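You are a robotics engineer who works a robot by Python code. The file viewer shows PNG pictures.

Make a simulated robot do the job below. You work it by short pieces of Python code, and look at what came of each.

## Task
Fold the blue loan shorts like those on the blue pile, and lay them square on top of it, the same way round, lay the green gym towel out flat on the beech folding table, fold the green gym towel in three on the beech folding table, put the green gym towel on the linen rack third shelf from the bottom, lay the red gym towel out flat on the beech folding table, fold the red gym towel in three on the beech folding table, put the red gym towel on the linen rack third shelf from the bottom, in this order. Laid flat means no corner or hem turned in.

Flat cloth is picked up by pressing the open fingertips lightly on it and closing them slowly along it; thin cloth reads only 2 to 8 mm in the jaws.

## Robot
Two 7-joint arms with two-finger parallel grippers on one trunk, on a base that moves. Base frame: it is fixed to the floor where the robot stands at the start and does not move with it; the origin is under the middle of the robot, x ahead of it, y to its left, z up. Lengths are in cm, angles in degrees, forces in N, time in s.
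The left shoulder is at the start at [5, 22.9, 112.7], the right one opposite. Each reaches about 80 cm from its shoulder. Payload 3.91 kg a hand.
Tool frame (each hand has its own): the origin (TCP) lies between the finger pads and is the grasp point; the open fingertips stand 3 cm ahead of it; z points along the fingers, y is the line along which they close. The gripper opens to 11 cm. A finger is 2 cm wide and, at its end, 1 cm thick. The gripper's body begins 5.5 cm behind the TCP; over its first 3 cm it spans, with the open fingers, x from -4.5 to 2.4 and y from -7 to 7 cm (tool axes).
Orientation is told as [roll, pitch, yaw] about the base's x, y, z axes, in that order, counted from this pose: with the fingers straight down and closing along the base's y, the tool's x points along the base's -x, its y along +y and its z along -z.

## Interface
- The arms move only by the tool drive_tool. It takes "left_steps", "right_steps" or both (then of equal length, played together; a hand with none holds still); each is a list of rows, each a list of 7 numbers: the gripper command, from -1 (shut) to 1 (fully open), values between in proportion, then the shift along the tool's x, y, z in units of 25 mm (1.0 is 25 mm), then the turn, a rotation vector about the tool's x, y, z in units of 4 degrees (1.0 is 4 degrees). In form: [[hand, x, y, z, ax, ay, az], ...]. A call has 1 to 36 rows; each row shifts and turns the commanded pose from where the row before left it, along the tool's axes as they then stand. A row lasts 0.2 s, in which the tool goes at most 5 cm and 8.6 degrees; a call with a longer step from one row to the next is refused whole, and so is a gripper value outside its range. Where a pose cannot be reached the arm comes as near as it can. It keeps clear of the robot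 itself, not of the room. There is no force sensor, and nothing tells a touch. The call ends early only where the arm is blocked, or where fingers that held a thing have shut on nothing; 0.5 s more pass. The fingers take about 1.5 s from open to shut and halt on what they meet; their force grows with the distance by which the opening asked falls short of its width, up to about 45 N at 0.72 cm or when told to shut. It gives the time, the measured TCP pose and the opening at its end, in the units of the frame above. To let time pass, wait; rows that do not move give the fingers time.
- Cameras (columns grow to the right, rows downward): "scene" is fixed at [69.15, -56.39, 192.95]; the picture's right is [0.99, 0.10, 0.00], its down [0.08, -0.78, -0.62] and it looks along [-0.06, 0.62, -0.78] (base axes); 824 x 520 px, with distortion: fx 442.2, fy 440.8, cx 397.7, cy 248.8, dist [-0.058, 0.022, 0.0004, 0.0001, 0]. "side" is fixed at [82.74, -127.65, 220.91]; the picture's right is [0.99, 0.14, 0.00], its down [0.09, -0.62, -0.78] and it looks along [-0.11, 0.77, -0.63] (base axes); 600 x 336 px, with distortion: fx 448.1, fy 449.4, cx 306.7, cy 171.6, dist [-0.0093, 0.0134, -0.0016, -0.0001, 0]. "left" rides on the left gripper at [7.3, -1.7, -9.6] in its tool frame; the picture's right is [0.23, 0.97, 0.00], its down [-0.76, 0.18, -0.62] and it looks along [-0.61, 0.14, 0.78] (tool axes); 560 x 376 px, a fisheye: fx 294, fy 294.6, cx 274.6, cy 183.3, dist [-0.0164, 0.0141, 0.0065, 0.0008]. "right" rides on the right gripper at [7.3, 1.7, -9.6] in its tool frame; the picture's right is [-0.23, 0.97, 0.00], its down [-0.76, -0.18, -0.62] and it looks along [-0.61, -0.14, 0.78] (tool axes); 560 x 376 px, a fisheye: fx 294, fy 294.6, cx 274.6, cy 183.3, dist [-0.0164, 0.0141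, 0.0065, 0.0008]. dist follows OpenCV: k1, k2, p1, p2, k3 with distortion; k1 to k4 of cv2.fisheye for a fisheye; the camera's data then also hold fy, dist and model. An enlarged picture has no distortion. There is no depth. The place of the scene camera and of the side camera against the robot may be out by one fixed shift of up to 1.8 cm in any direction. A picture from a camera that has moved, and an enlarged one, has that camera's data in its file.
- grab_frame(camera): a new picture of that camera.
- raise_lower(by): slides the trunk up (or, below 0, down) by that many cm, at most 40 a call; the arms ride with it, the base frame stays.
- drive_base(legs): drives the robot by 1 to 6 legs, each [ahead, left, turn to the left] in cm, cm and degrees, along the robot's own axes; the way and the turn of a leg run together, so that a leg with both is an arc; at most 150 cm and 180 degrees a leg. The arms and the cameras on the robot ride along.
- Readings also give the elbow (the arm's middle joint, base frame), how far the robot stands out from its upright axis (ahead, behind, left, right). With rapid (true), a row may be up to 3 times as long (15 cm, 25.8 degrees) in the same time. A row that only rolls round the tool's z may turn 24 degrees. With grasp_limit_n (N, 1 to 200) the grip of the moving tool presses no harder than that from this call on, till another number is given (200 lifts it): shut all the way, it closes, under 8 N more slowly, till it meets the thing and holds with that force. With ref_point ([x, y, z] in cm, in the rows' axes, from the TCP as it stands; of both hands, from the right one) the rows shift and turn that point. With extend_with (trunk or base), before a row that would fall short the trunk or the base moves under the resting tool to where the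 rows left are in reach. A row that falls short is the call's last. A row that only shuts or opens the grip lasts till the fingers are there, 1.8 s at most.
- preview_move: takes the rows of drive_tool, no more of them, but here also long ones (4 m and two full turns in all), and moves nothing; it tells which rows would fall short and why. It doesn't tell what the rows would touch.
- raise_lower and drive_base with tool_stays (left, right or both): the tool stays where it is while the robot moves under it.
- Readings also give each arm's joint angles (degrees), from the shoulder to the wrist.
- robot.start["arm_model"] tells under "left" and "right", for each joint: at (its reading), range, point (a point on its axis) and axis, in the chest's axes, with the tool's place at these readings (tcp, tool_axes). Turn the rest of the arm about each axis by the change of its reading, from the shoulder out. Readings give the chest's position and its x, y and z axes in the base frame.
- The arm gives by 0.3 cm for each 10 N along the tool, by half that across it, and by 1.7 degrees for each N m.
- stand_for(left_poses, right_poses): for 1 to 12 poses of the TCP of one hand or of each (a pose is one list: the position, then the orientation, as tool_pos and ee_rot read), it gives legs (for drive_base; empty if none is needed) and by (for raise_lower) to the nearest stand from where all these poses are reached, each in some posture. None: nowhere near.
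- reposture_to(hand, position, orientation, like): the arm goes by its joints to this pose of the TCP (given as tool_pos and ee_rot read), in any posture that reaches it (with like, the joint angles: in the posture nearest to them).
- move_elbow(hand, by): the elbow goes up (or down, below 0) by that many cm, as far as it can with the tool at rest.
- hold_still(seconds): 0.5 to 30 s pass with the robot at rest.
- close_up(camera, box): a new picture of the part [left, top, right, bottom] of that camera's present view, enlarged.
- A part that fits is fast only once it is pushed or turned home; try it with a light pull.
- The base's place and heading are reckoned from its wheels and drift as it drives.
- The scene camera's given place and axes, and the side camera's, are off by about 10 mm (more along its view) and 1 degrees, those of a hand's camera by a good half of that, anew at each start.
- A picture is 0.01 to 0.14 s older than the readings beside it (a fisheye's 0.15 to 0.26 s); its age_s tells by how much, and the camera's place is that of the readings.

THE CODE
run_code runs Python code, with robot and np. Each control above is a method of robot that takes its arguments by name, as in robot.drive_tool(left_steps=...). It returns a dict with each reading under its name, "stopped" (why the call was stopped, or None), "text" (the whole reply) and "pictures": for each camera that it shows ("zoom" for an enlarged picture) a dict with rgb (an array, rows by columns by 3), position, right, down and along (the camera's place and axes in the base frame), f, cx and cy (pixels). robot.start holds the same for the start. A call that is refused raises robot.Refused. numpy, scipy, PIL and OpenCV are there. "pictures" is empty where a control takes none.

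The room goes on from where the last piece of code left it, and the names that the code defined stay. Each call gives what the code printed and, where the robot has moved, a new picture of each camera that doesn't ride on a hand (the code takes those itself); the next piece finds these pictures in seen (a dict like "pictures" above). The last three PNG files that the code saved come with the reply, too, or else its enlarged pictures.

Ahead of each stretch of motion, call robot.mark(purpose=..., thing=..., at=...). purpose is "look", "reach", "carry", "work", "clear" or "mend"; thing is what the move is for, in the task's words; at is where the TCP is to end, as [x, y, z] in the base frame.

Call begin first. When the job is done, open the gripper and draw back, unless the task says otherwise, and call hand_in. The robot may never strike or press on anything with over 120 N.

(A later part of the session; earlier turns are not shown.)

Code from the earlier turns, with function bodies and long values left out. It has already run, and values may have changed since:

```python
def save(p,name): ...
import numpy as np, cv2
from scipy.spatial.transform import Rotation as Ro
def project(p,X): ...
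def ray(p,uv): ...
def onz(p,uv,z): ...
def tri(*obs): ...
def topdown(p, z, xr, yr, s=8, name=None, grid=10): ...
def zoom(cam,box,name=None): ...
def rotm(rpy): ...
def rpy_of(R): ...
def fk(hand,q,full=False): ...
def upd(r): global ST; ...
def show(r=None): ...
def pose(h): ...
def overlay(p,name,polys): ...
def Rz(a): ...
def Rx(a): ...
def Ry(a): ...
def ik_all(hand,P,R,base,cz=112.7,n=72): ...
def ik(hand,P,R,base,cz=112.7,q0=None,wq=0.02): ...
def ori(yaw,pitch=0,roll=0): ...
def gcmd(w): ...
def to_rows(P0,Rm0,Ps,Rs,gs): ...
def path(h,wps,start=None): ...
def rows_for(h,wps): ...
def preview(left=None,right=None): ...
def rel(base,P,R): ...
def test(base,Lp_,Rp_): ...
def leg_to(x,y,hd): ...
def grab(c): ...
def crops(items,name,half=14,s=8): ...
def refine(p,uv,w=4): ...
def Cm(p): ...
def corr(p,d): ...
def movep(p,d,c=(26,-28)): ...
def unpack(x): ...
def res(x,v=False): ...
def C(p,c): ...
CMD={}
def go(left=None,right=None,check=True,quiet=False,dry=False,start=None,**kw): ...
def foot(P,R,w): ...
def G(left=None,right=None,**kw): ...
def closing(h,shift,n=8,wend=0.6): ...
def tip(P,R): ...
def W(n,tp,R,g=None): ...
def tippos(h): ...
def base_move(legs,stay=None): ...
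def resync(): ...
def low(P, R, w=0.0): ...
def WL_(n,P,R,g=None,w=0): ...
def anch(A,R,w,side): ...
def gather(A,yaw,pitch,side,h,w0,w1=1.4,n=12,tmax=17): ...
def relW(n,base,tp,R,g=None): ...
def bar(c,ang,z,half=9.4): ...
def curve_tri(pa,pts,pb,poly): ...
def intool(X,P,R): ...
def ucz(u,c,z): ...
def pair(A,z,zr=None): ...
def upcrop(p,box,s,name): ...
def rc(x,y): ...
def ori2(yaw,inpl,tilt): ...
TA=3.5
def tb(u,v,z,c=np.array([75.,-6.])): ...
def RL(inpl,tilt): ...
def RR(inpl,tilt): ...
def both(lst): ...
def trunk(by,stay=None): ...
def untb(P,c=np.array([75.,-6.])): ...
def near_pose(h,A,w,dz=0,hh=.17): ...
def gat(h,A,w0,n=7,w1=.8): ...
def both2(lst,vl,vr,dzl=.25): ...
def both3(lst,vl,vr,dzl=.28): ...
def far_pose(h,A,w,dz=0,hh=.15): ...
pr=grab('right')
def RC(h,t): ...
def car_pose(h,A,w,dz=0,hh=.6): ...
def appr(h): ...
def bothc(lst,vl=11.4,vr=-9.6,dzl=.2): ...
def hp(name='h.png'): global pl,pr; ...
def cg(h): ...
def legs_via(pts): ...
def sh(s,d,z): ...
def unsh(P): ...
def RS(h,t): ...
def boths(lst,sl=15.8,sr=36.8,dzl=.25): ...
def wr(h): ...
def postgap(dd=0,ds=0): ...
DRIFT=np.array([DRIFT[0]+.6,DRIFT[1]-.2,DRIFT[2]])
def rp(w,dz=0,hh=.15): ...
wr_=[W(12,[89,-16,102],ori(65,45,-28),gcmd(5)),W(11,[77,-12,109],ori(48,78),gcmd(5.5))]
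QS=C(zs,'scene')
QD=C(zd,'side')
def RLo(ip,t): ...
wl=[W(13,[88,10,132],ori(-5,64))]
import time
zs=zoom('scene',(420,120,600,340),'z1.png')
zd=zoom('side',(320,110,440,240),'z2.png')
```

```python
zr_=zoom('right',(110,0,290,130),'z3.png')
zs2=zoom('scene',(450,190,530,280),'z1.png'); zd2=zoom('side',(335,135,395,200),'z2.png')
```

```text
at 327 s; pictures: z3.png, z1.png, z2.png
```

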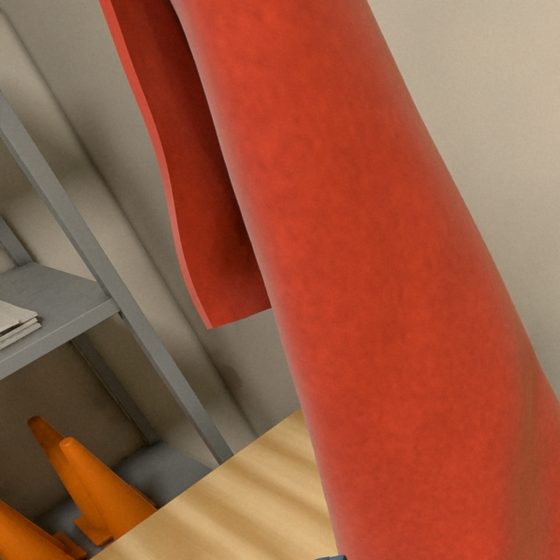

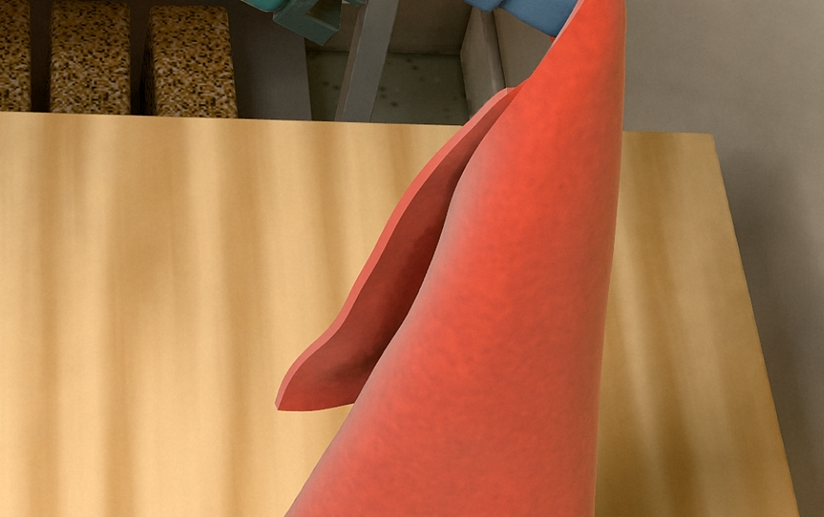

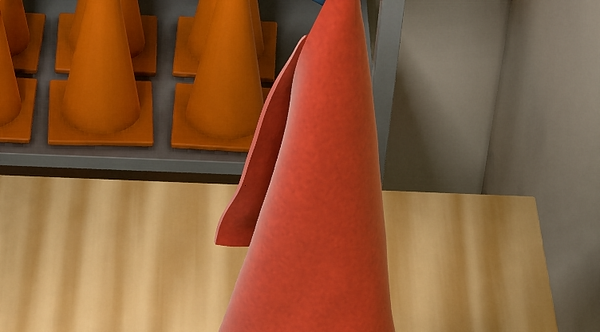

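```python
S2=C(zs2,'scene'); D2=C(zd2,'side'); R2=C(zr_,'right')
print('B sd',tri((S2,(277,408)),(D2,(216,244))))
print('B sr',tri((S2,(277,408)),(R2,(209,328))))
print('B all',tri((S2,(277,408)),(D2,(216,244)),(R2,(209,328))))
print('short hem'); curve_tri(R2,[(185,270),(172,215),(160,150),(130,75),(105,5)],S2,[(277,408),(290,372),(335,325),(360,275),(400,205),(440,155),(500,93)])
print('lower hem'); curve_tri(R2,[(240,318),(268,308)],S2,[(277,408),(315,411),(354,404),(400,395)])
curve_tri(S2,[(315,411),(352,404)],D2,[(216,244),(235,246),(249,246),(270,246)])
print('silhouette'); curve_tri(R2,[(210,110),(240,210),(270,305),(300,410)],S2,[(500,120),(460,180),(440,245),(410,310),(375,365),(354,404),(320,455),(288,515)])
```

```text
B sd (array([ 80.75,   8.46, 108.16]), [0.04, 0.04])
B sr (array([ 80.55,   8.37, 108.33]), [0.16, 0.16])
B all (array([ 80.65,   8.47, 108.23]), [0.09, 0.15, 0.23])
short hem
(185, 270) [290. 372.] (array([ 80.87,   8.62, 110.45]), [0.07, 0.07])
(172, 215) [302. 359.] (array([ 81.15,   7.77, 112.4 ]), [0.0, 0.0])
(160, 150) [328. 333.] (array([ 81.92,   7.83, 114.17]), [0.0, 0.0])
(130, 75) [329. 331.] (array([ 81.62,   6.12, 116.39]), [0.0, 0.0])
(105, 5) [335. 325.] (array([ 81.57,   5.11, 118.01]), [0.0, 0.0])
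lower hem
(240, 318) [303. 410.] (array([ 81.81,   8.55, 108.02]), [0.0, 0.0])
(268, 308) [338. 407.] (array([ 83.37,   9.26, 107.51]), [0.0, 0.0])
(315, 411) [236. 246.] (array([ 82.29,   8.44, 108.16]), [0.0, 0.0])
(352, 404) [258. 246.] (array([ 83.96,   9.53, 107.44]), [0.0, 0.0])
silhouette
(210, 110) [443. 234.] (array([ 86.83,  14.06, 113.51]), [0.01, 0.01])
(240, 210) [448. 220.] (array([ 88.16,  19.34, 108.44]), [0.0, 0.0])
(270, 305) [450. 211.] (array([ 90.  ,  26.64, 100.9 ]), [0.0, 0.0])
(300, 410) [461. 179.] (array([94.38, 44.12, 84.2 ]), [0.05, 0.05])
at 327 s; pictures: none, as the robot has not moved
```

```python
TBC=np.array([75.,5.5])
def tb(u,v,z): return np.r_[TBC+Rz(TA)[:2,:2]@[u-75,v],z]
def untb(P):
    P=np.atleast_2d(P); d=(P[:,:2]-TBC)@Rz(TA)[:2,:2]; return np.c_[d[:,0]+75,d[:,1],P[:,2]].round(2)
robot.mark(purpose='reach',thing='red gym towel',at=[88,9,109.5])
r=base_move(legs_via([(23,2.5,3.5)]))
print(tippos('left'),tippos('right'))
TL=np.array([96.5,10,132]); 
Bp=TL+Rz(12)@(np.array([80.65,8.45,108.25])-[88,10,132]); print(Bp)
hd=27; e=np.array([np.cos(np.radians(hd)),np.sin(np.radians(hd)),0])
wl=[W(12,TL,ori(7,60))]
wr_=[W(12,Bp-9*e+[0,0,1.5],ori(hd,86),gcmd(3.5))]
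G(wl,wr_,dry=True)
```

```text
base [22.88, 2.23, 3.9] stopped None t 328.5 L [79.76, 13.11, 133.21] R [70.73, -11.72, 109.63] 0.32 5.43
[ 82.45856617  12.99637418 131.90430869] [ 72.59302561  -9.45281678 109.00628868]
[ 89.63287826   6.95572029 108.25      ]
left 12 rows, max step 1.2 cm 0.9 deg
right 12 rows, max step 1.3 cm 2.1 deg
right hand would fall short: row 11, 12 (row 11: the arm would meet the robot's body; short by 0.7 cm and 1.0 degrees; another posture of the arm reaches the last pose; with extend_with the robot looks for a place from which the rows are in reach)
at 329 s; pictures: scene, side
```

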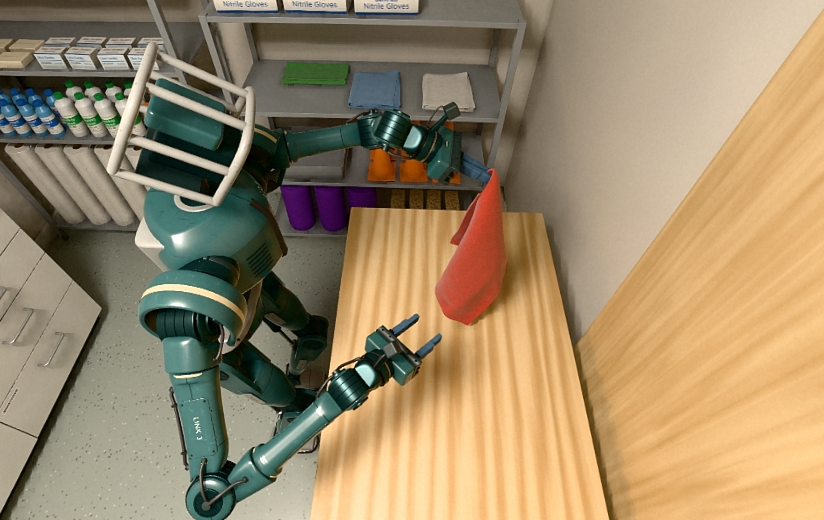

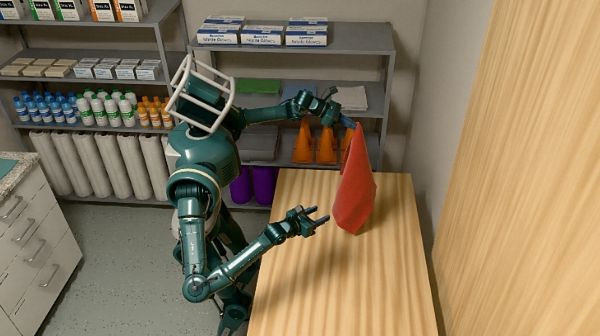

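```python
def variant(TL,yl,hd,pit=86,pl_=60,back=8):
    TL=np.array(TL,float); Bp=TL+Rz(yl+5)@(np.array([80.65,8.45,108.25])-[88,10,132])
    e=np.array([np.cos(np.radians(hd)),np.sin(np.radians(hd)),0])
    wl=[W(12,TL,ori(yl,pl_))]; wr_=[W(12,Bp-back*e+[0,0,1.5],ori(hd,pit),gcmd(3.5))]
    print(TL,yl,hd,Bp.round(1)); G(wl+[(6,None,None,None)],wr_+[W(6,Bp+3*e+[0,0,1.5],ori(hd,pit))],dry=True,quiet=True); return wl,wr_
for a in [((96,6,132),7,30),((96,5,131),10,34),((97,7,131),7,30),((95,4,131),7,28)]:
    variant(*a)
```

```text
[ 96.   6. 132.] 7 30 [ 89.1   3.  108.2]
every row is in reach
[ 96.   5. 131.] 10 34 [ 89.3   1.6 107.2]
every row is in reach
[ 97.   7. 131.] 7 30 [ 90.1   4.  107.2]
every row is in reach
[ 95.   4. 131.] 7 28 [ 88.1   1.  107.2]
every row is in reach
at 331 s; pictures: scene, side
```

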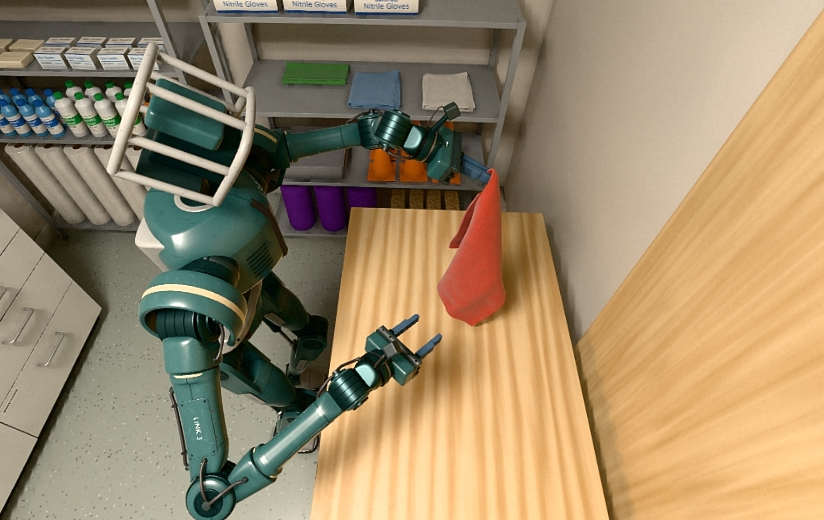

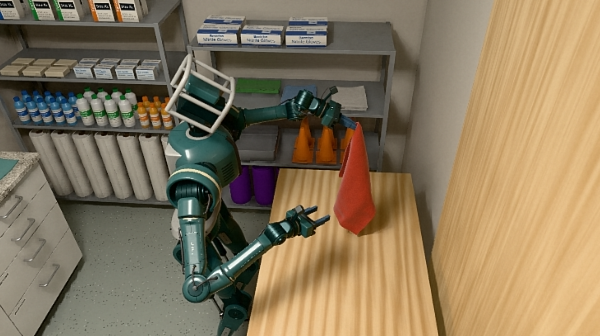

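```python
wl,wr_=variant((96,5.5,132),9,29)
wl=[(14,)+wl[0][1:]]; wr_=[(14,)+wr_[0][1:]]
r=G(wl,wr_)
time.sleep(2)
hp()
zr_=zoom('right',(170,0,390,220),'z3.png')
zs2=zoom('scene',(480,230,580,330),'z1.png'); zd2=zoom('side',(355,150,425,220),'z2.png')
```

```text
[ 96.    5.5 132. ] 9 29 [ 89.2   2.2 108.2]
every row is in reach
left 14 rows, max step 1.1 cm 0.9 deg
right 14 rows, max step 0.9 cm 1.6 deg
left at [ 93.6    5.02 133.42] err [ 0.17 -0.07 -0.08] ang 0.2 w 0.32 q [105.2, -9.7, -68.7, 36.7, -142.1, 73.7, 50.1]
right at [ 79.71  -3.13 110.01] err [ 0.08 -0.02  0.05] ang 0.2 w 3.48 q [19.2, 12.6, -20.0, 114.9, -164.0, 41.5, 5.5]
at 341 s; pictures: scene, side, z3.png, z1.png, z2.png
```

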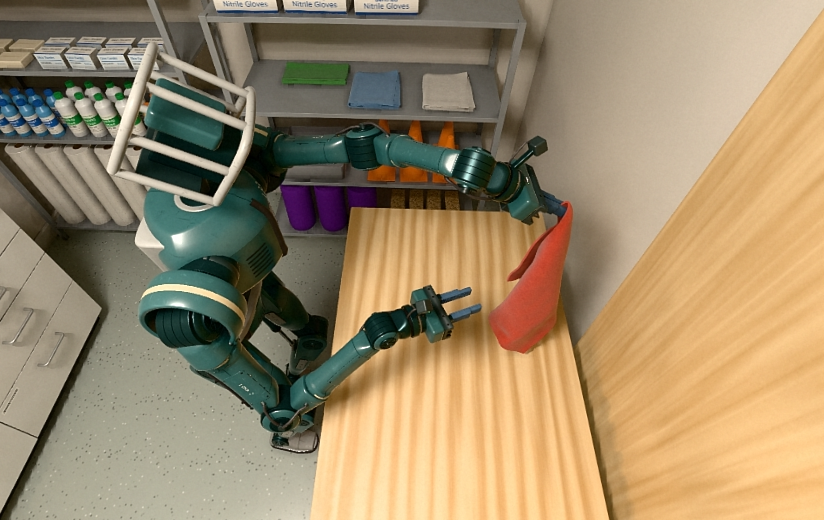

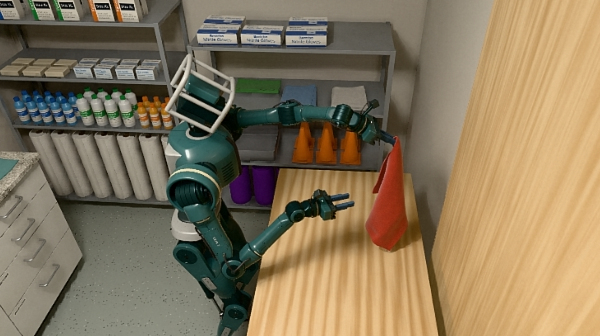

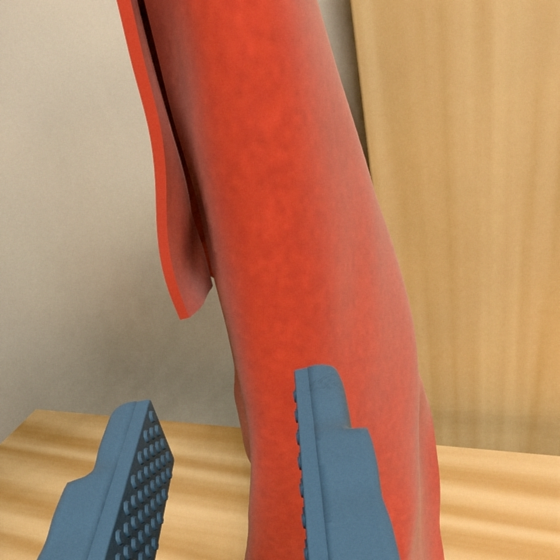

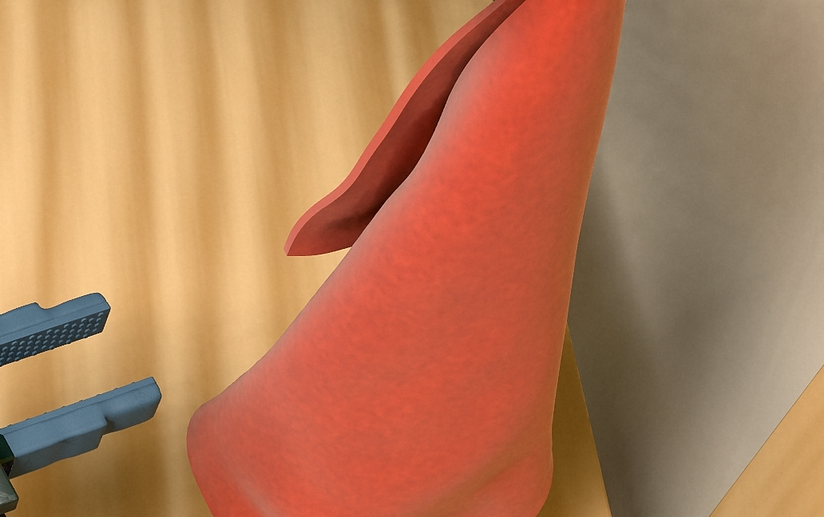

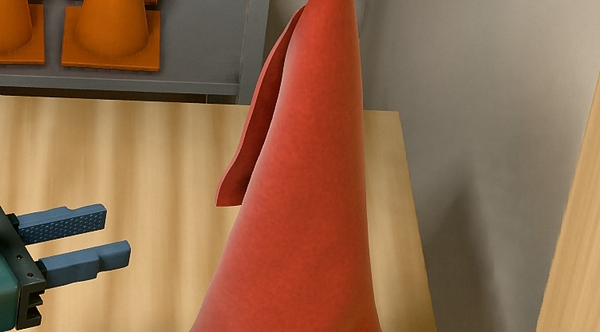

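```python
S2=C(zs2,'scene'); D2=C(zd2,'side'); R2=C(zr_,'right')
print('B sd',tri((S2,(285,254)),(D2,(217,205))))
print('B sr',tri((S2,(285,254)),(R2,(183,318))))
print('B all',tri((S2,(285,254)),(D2,(217,205)),(R2,(183,318))))
curve_tri(R2,[(200,305),(211,285),(166,260),(158,180)],S2,[(430,60),(375,140),(345,185),(300,220),(285,254),(320,254),(352,247),(420,230)])
# finger tip check against told pose
P,R=pose('right')
for s in (1,-1):
    c=P+R@np.array([1,s*1.74,3]); print(s,c.round(2),project(S2,c[None]).round(0),project(R2,c[None]).round(0),project(D2,c[None]).round(0))
zr4=zoom('right',(170,0,390,220),'z3.png')
```

```text
B sd (array([ 90.28,   5.39, 106.41]), [0.1, 0.1])
B sr (array([ 89.69,   4.85, 107.83]), [0.48, 0.48])
B all (array([ 90.11,   5.13, 107.25]), [0.33, 0.47, 0.74])
(200, 305) [290. 242.] (array([ 89.99,   4.62, 108.35]), [0.0, 0.0])
(211, 285) [287. 250.] (array([ 89.56,   3.44, 109.45]), [0.01, 0.01])
(166, 260) [348. 180.] (array([ 92.72,   8.05, 108.79]), [0.0, 0.0])
(158, 180) [364. 157.] (array([ 92.58,   6.91, 112.14]), [0.01, 0.01])
1 [ 83.23  -3.17 110.79] [[151. 348.]] [[289. 375.]] [[126. 228.]]
-1 [ 81.55  -0.12 110.8 ] [[111. 284.]] [[148. 403.]] [[107. 200.]]
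at 343 s; pictures: z3.png
```

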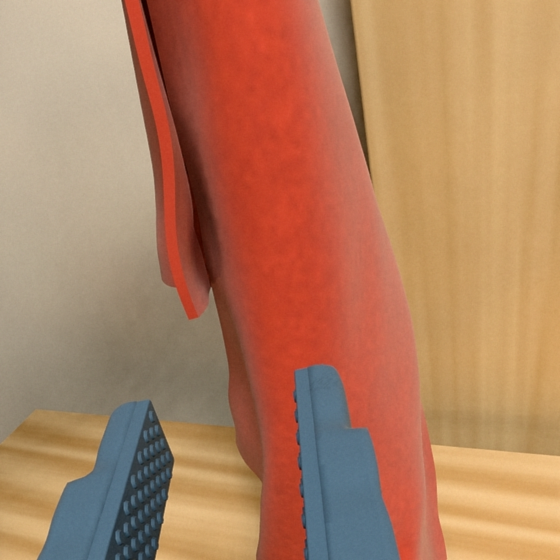

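```python
tp=[P+R@np.array([1,s*1.74,3]) for s in (1,-1)]
o=[tri((S2,(152,377)),(D2,(127,241)))[0],tri((S2,(110,305)),(D2,(106,209)))[0]]
print(np.array(o)-np.array(tp))
zs2=zoom('scene',(480,230,580,330),'z1.png'); zr4=zoom('right',(170,0,390,220),'z3.png'); zd2=zoom('side',(355,150,425,220),'z2.png')
for dy in (0,.5,1):
    S=movep(C(zs2,'scene'),[0,dy,0]); print(dy,tri((S,(285,254)),(R2,(188,318))), [project(S,t[None]).round(0) for t in tp])
```

```text
[[ 0.09571149 -1.2511885  -0.26812863]
 [-0.02747034 -1.07502567  0.00188614]]
0 (array([ 89.73,   4.75, 107.83]), [0.38, 0.38]) [array([[151., 348.]]), array([[111., 284.]])]
0.5 (array([ 89.79,   5.04, 107.83]), [0.19, 0.19]) [array([[151., 358.]]), array([[111., 294.]])]
1 (array([ 89.85,   5.32, 107.82]), [0.01, 0.01]) [array([[152., 368.]]), array([[111., 303.]])]
at 343 s; pictures: z1.png, z3.png, z2.png
```

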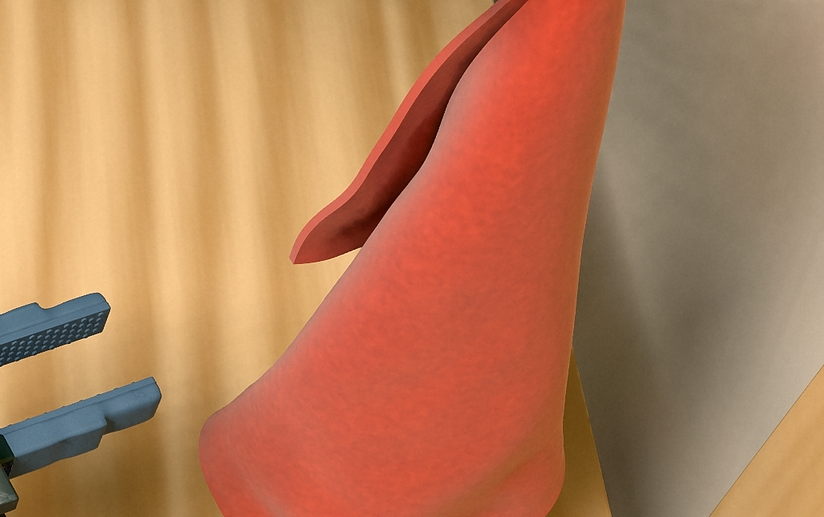

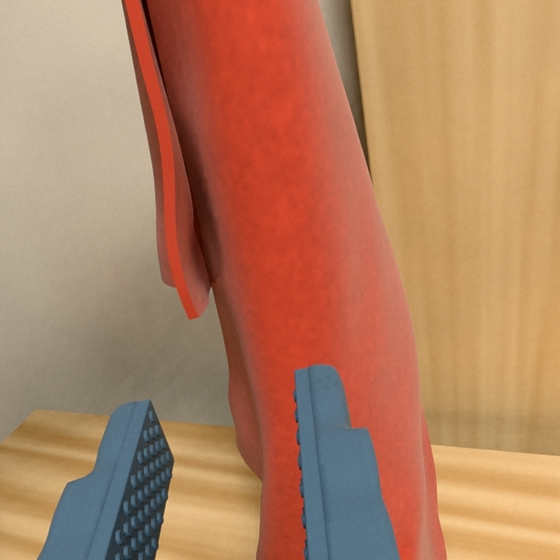

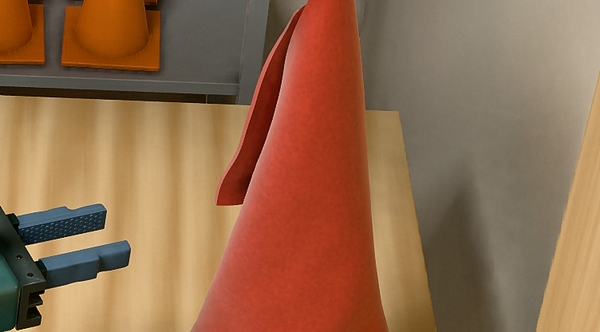

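```python
DRIFT=np.array([DRIFT[0],DRIFT[1]+1.1,DRIFT[2]])
S2=C(zs2,'scene'); D2=C(zd2,'side'); R2=C(zr4,'right')
B,e_=tri((S2,(291,262)),(D2,(217,205)),(R2,(193,319))); print(B,e_, tri((S2,(291,262)),(R2,(193,319))))
curve_tri(R2,[(180,285),(170,245),(166,180)],S2,[(430,60),(380,140),(350,190),(308,225),(291,262)])
curve_tri(R2,[(203,305),(210,285)],S2,[(291,262),(325,259),(360,248),(420,225)])
dv=B-R2['position']; print(R2['position'].round(1),np.degrees(np.arctan2(dv[1],dv[0])))
hd=36; e=np.array([np.cos(np.radians(hd)),np.sin(np.radians(hd)),0]); n=np.array([-e[1],e[0],0])
B=tri((S2,(291,262)),(R2,(193,319)))[0]
TG=B+2.8*e+.75*n+[0,0,1.6]
wr_=[W(5,TG-5.5*e,ori(hd,88),gcmd(3)),W(5,TG,ori(hd,88),gcmd(3))]
G(None,wr_,dry=True)
```

```text
[ 90.24   5.35 107.49] [0.09, 0.07, 0.09] (array([ 90.13,   5.25, 107.59]), [0.07, 0.07])
(180, 285) [302. 237.] (array([ 90.4 ,   5.64, 108.93]), [0.01, 0.01])
(170, 245) [319. 216.] (array([ 90.87,   5.89, 110.34]), [0.0, 0.0])
(166, 180) [346. 193.] (array([ 91.57,   5.67, 112.46]), [0.0, 0.0])
(203, 305) [305. 261.] (array([ 90.7 ,   5.09, 107.91]), [0.0, 0.0])
(210, 285) [415. 227.] (array([ 96.56,   9.24, 105.49]), [0.0, 0.0])
[ 73.2  -9.9 118.7] 41.85575796303623
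right 10 rows, max step 1.8 cm 1.5 deg
every row is in reach
at 343 s; pictures: scene, side
```

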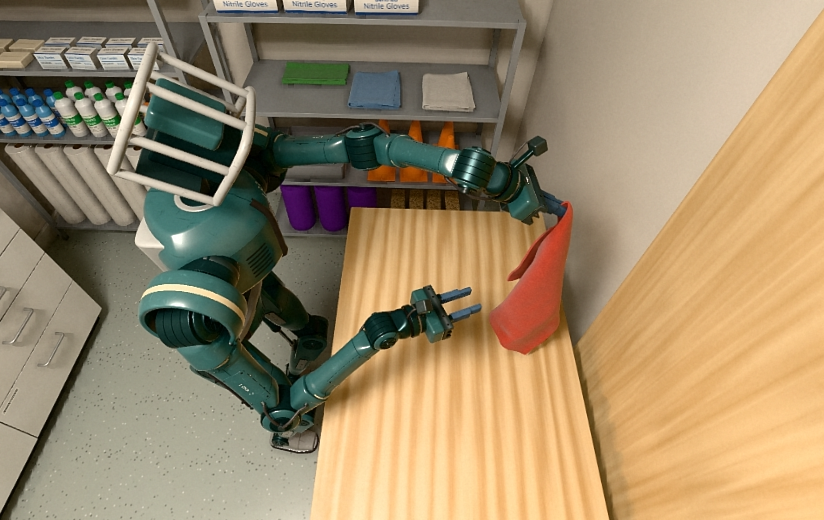

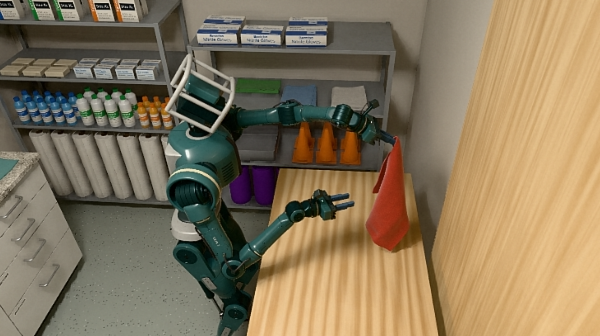

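```python
TG=B+3.1*e+.75*n+[0,0,1.5]
wr_=[W(5,TG-5.5*e,ori(hd,88),gcmd(3)),W(5,TG,ori(hd,88),gcmd(3))]
robot.mark(purpose='reach',thing='red gym towel',at=[float(x) for x in wr_[-1][1]])
r=G(None,wr_)
zr4=zoom('right',(170,30,390,250),'z3.png')
zs2=zoom('scene',(480,230,580,330),'z1.png')
```

```text
right 10 rows, max step 1.9 cm 1.5 deg
right at [ 89.92   5.9  109.18] err [ 0.15 -0.02 -0.01] ang 0.1 w 3.17 q [39.5, 5.6, -30.1, 80.9, -152.5, 24.5, -2.8]
at 346 s; pictures: scene, side, z3.png, z1.png
```

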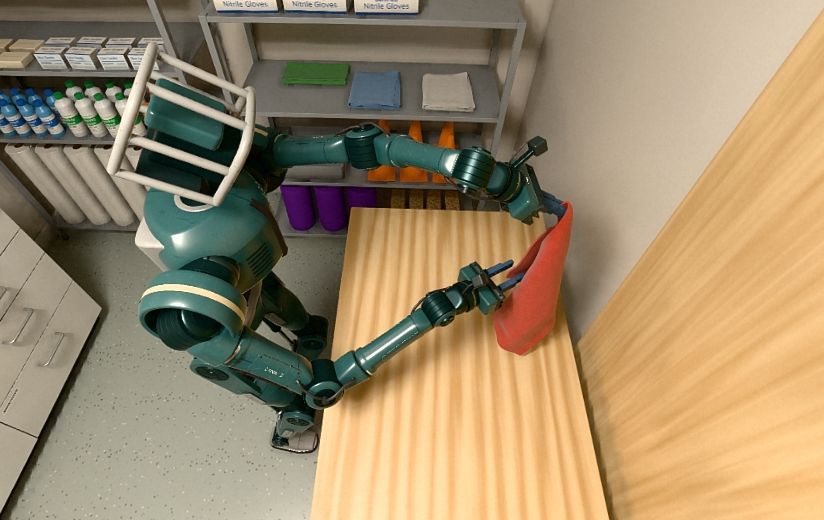

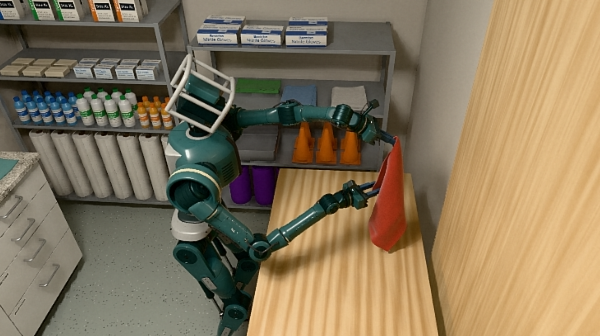

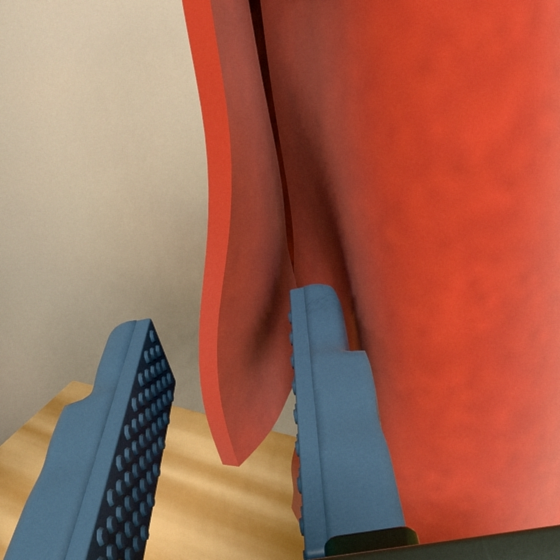

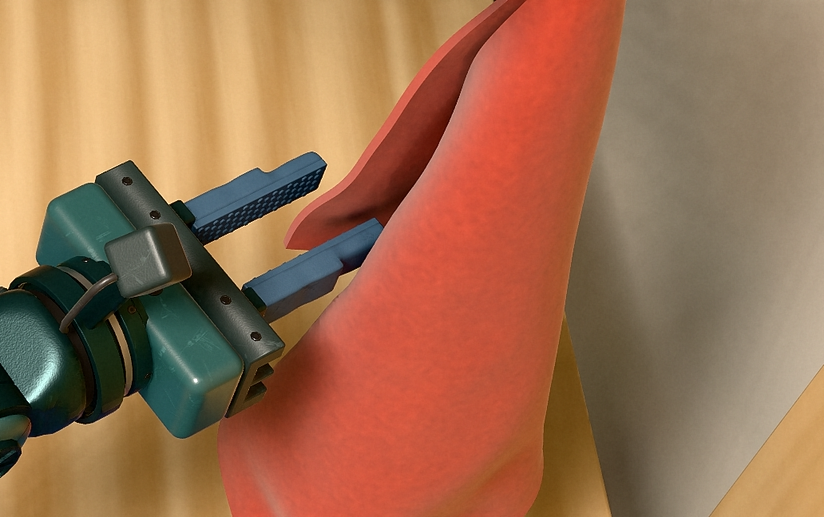

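```python
r=G(None,[(1,None,None,-1)])
hp()
zs2=zoom('scene',(480,180,600,330),'z1.png'); zd2=zoom('side',(355,120,435,220),'z2.png')
```

```text
right 1 rows, max step 0.0 cm 0.0 deg
right at [ 89.92   5.91 109.18] err [ 0.15 -0.01 -0.01] ang 0.1 w 0.29 q [39.5, 5.6, -30.1, 80.9, -152.5, 24.5, -2.8]
at 349 s; pictures: scene, side, h.png, z1.png, z2.png
```

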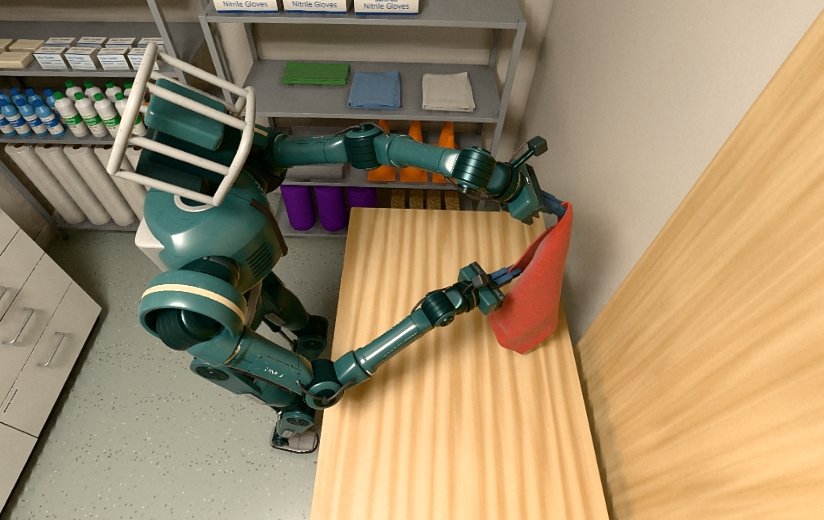

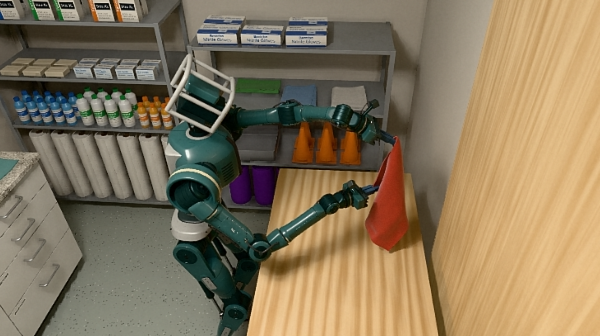

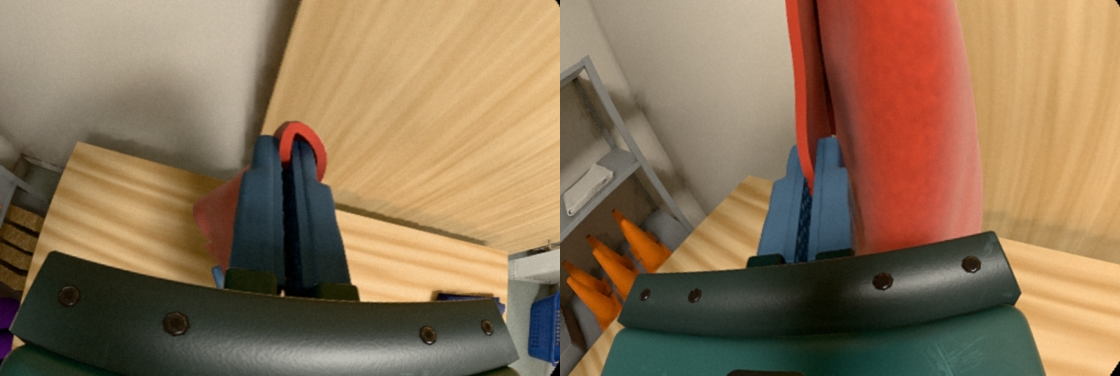

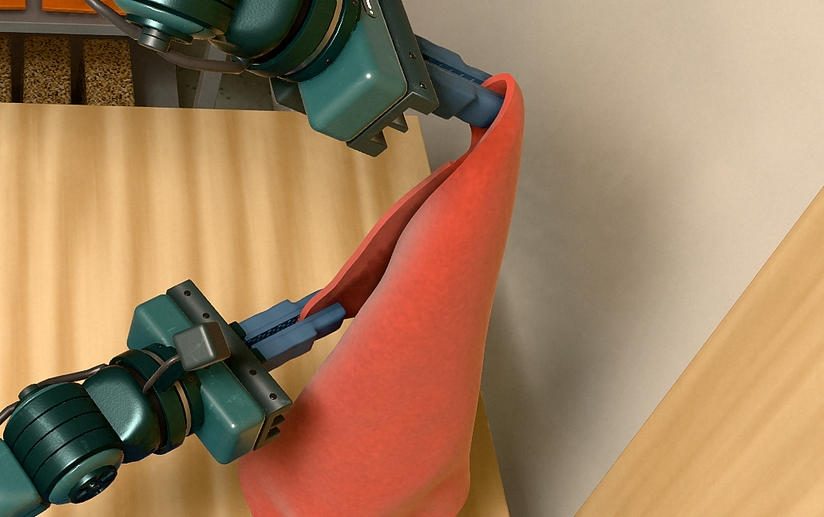

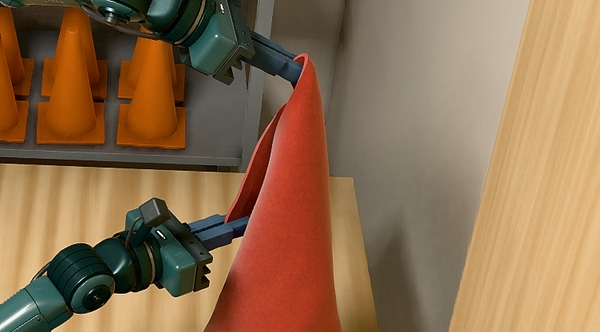

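```python
from scipy.spatial.transform import Slerp
def sl(Ra,Rb,t): return Slerp([0,1],Ro.from_matrix([Ra,Rb]))(t).as_matrix()
L0=tippos('left'); R0_=tippos('right'); print(L0,R0_,np.linalg.norm(L0-R0_))
L1=tb(95,11.4,130.3); R1=tb(95,-11.4,130)
RLa=CMD['left'][1]; RLb=RLo(25,55); RRa=CMD['right'][1]; RRb=RR(20,68)
print(np.degrees(Ro.from_matrix(RLb@RLa.T).magnitude()),np.degrees(Ro.from_matrix(RRb@RRa.T).magnitude()))
rels=[np.array([-9,-3,-20.3]),np.array([-10,-11,-16.2]),np.array([-6.5,-19,-9.5]),R1-L1]
ts=[.2,.48,.76,1]
wl=[];wr_=[]
for rv,t in zip(rels,ts):
    if t<1: rv=rv/np.linalg.norm(rv)*22.2
    Lp=L0+(L1-L0)*t
    wl.append(W(6,Lp,sl(RLa,RLb,t))); wr_.append(W(6,Lp+rv,sl(RRa,RRb,t)))
    print(Lp.round(1),(Lp+rv).round(1))
G(wl,wr_,dry=True)
```

```text
[ 96.    5.5 132. ] [ 92.19711374   7.67889703 109.09      ] 23.325471831009324
92.13198336565459 82.3015055295054
[ 95.7   8.  131.7] [ 86.7   5.  111.5]
[ 95.2  11.5 131.2] [ 85.1   0.4 114.8]
[ 94.7  15.1 130.7] [ 88.2  -3.9 121.2]
[ 94.3  18.1 130.3] [ 95.7  -4.7 130. ]
left 24 rows, max step 0.7 cm 4.3 deg
right 24 rows, max step 2.3 cm 3.8 deg
every row is in reach
at 351 s; pictures: scene, side
```

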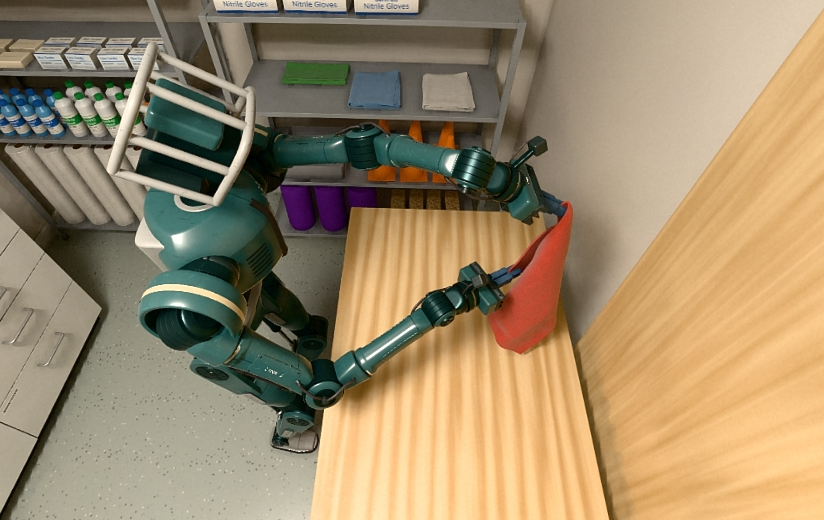

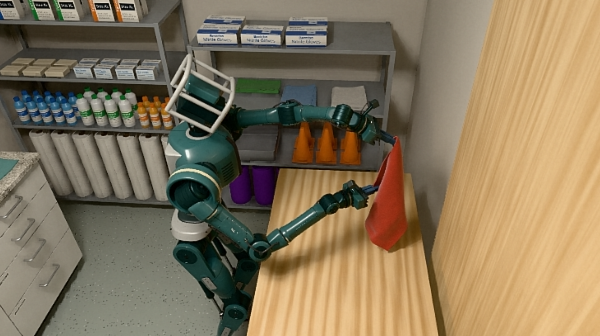

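```python
robot.mark(purpose='work',thing='red gym towel',at=[float(x) for x in wr_[-1][1]])
r=G(wl,wr_)
time.sleep(1.5)
hp()
zs2=zoom('scene',(440,130,640,370),'z1.png'); zd2=zoom('side',(335,105,455,250),'z2.png')
```

```text
left 24 rows, max step 0.7 cm 4.3 deg
right 24 rows, max step 2.3 cm 3.8 deg
left at [ 92.03  19.19 131.82] err [ 0.06 -0.04 -0.04] ang 0.5 w 0.32 q [86.0, 16.9, -36.7, 63.0, -124.6, 73.2, 107.0]
right at [ 93.2   -5.84 131.05] err [ 0.09  0.   -0.01] ang 0.1 w 0.29 q [82.7, 25.0, -47.2, 77.2, -132.4, 60.8, -61.7]
at 359 s; pictures: scene, side, h.png, z1.png, z2.png
```

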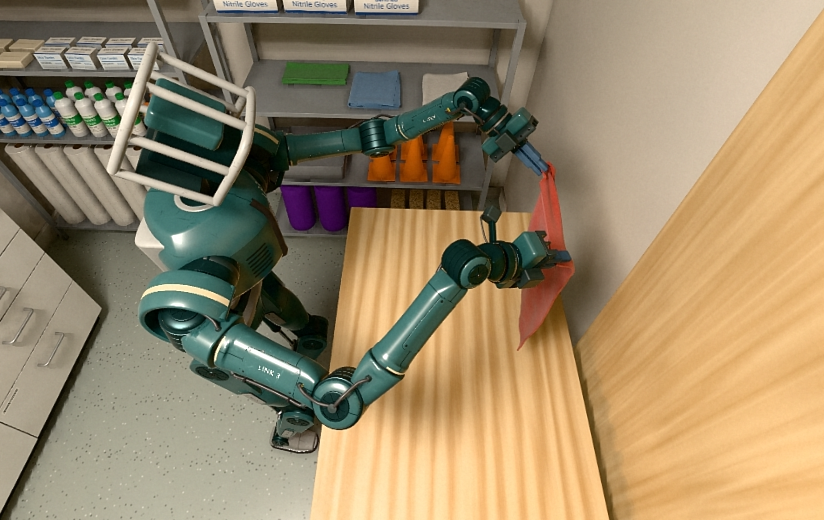

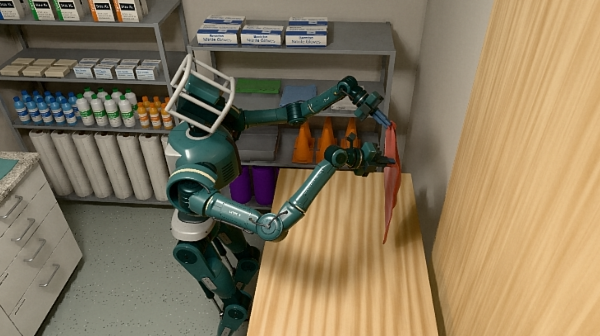

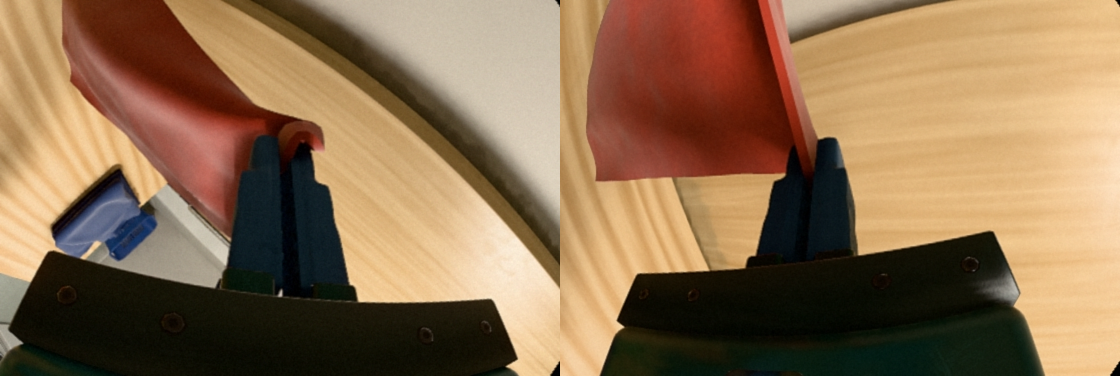

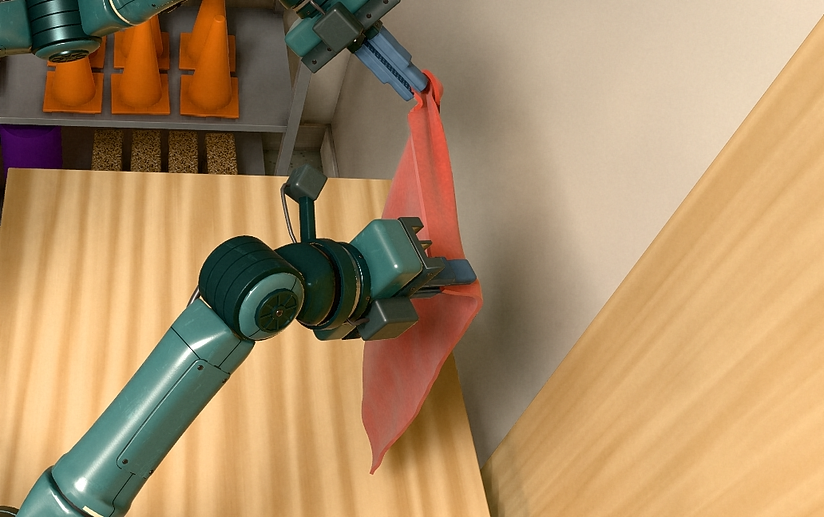

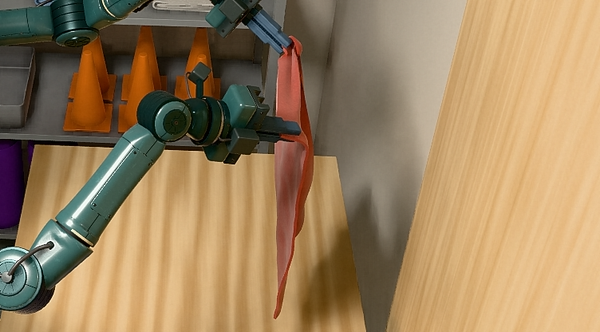

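```python
zs2=zoom('scene',(515,145,595,225),'z1.png'); zd2=zoom('side',(365,108,425,168),'z2.png'); zl=zoom('left',(20,0,360,260),'z3.png')
```

```text
at 361 s; pictures: z1.png, z2.png, z3.png
```

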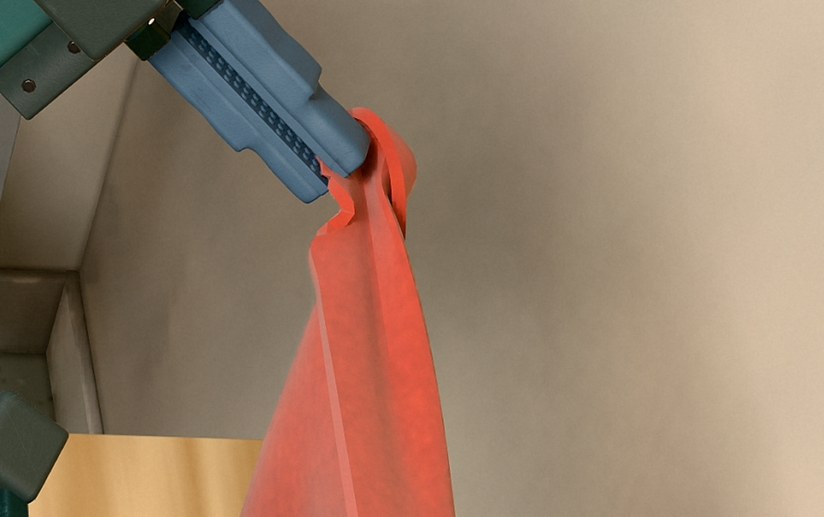

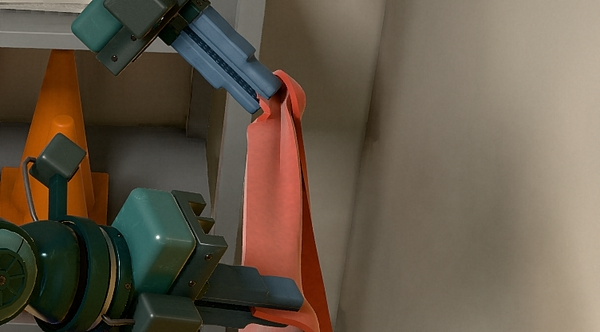

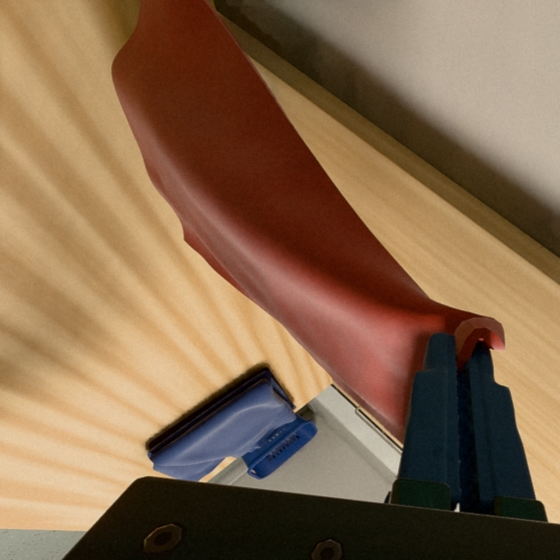

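```python
LAY=[(4,99,11.6,127,(25,56),(20,70)),(3,97,11.7,123.5,(27,50),(20,68)),(5,85.5,11.8,113.3,(30,38),(20,62)),(6,70.5,11.8,99.5,(30,38),(22,52)),(5,59.5,11.8,89.5,(30,44),(24,46)),(4,54.3,11.8,84.4,(30,48),(25,42))]
wl=[W(n,tb(u,h,z+.25),RLo(*a)) for n,u,h,z,a,b in LAY]; wr_=[W(n,tb(u,-h,z),RR(*b)) for n,u,h,z,a,b in LAY]
G(wl,wr_,dry=True)
S2=C(zoom('scene',(440,130,640,370)),'scene'); D2=C(zoom('side',(335,105,455,250)),'side')
print(untb(tri((S2,(373,473)),(D2,(276,318)))[0]))
```

```text
left 27 rows, max step 3.5 cm 2.5 deg
right 27 rows, max step 3.5 cm 1.7 deg
every row is in reach
[[ 96.39 -10.48  89.99]]
at 361 s; pictures: scene, side, 618_zoom.png, 619_zoom.png
```

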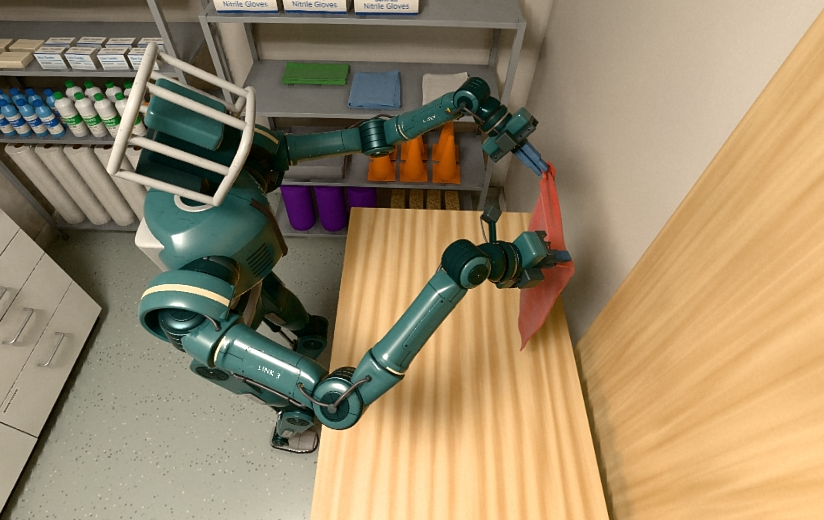

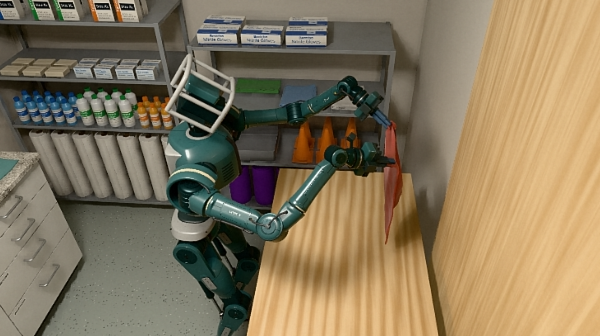

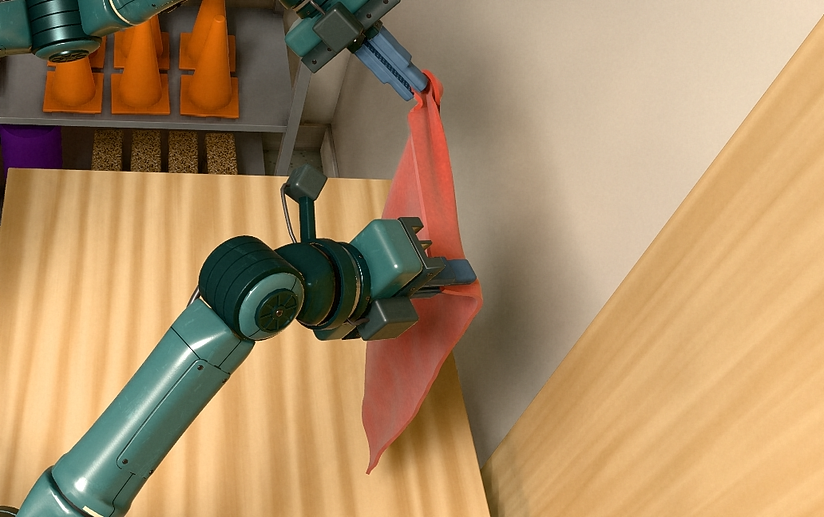

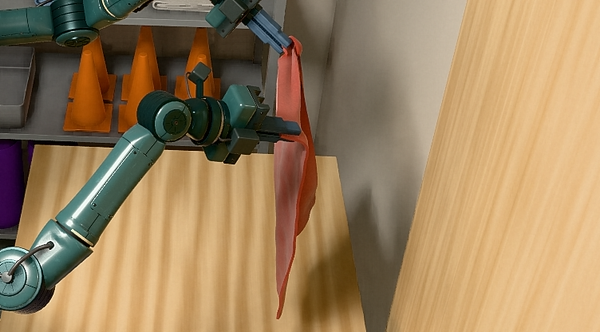

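```python
robot.mark(purpose='carry',thing='red gym towel',at=[float(x) for x in wl[-1][1]])
r=G(wl,wr_)
hp()
zs2=zoom('scene',(330,250,530,400),'z1.png'); zd2=zoom('side',(255,185,395,275),'z2.png')
```

```text
left 27 rows, max step 3.5 cm 2.5 deg
right 27 rows, max step 3.5 cm 1.7 deg
left at [51.53 17.24 86.4 ] err [-0.07 -0.15  0.01] ang 0.6 w 0.32 q [-31.7, 36.6, -21.6, 132.7, -163.7, 33.2, 114.7]
right at [53.35 -8.86 86.45] err [0.03 0.06 0.03] ang 0.5 w 0.29 q [-32.6, 24.9, -16.9, 135.5, -164.4, 48.9, -72.1]
at 367 s; pictures: scene, side, h.png, z1.png, z2.png
```

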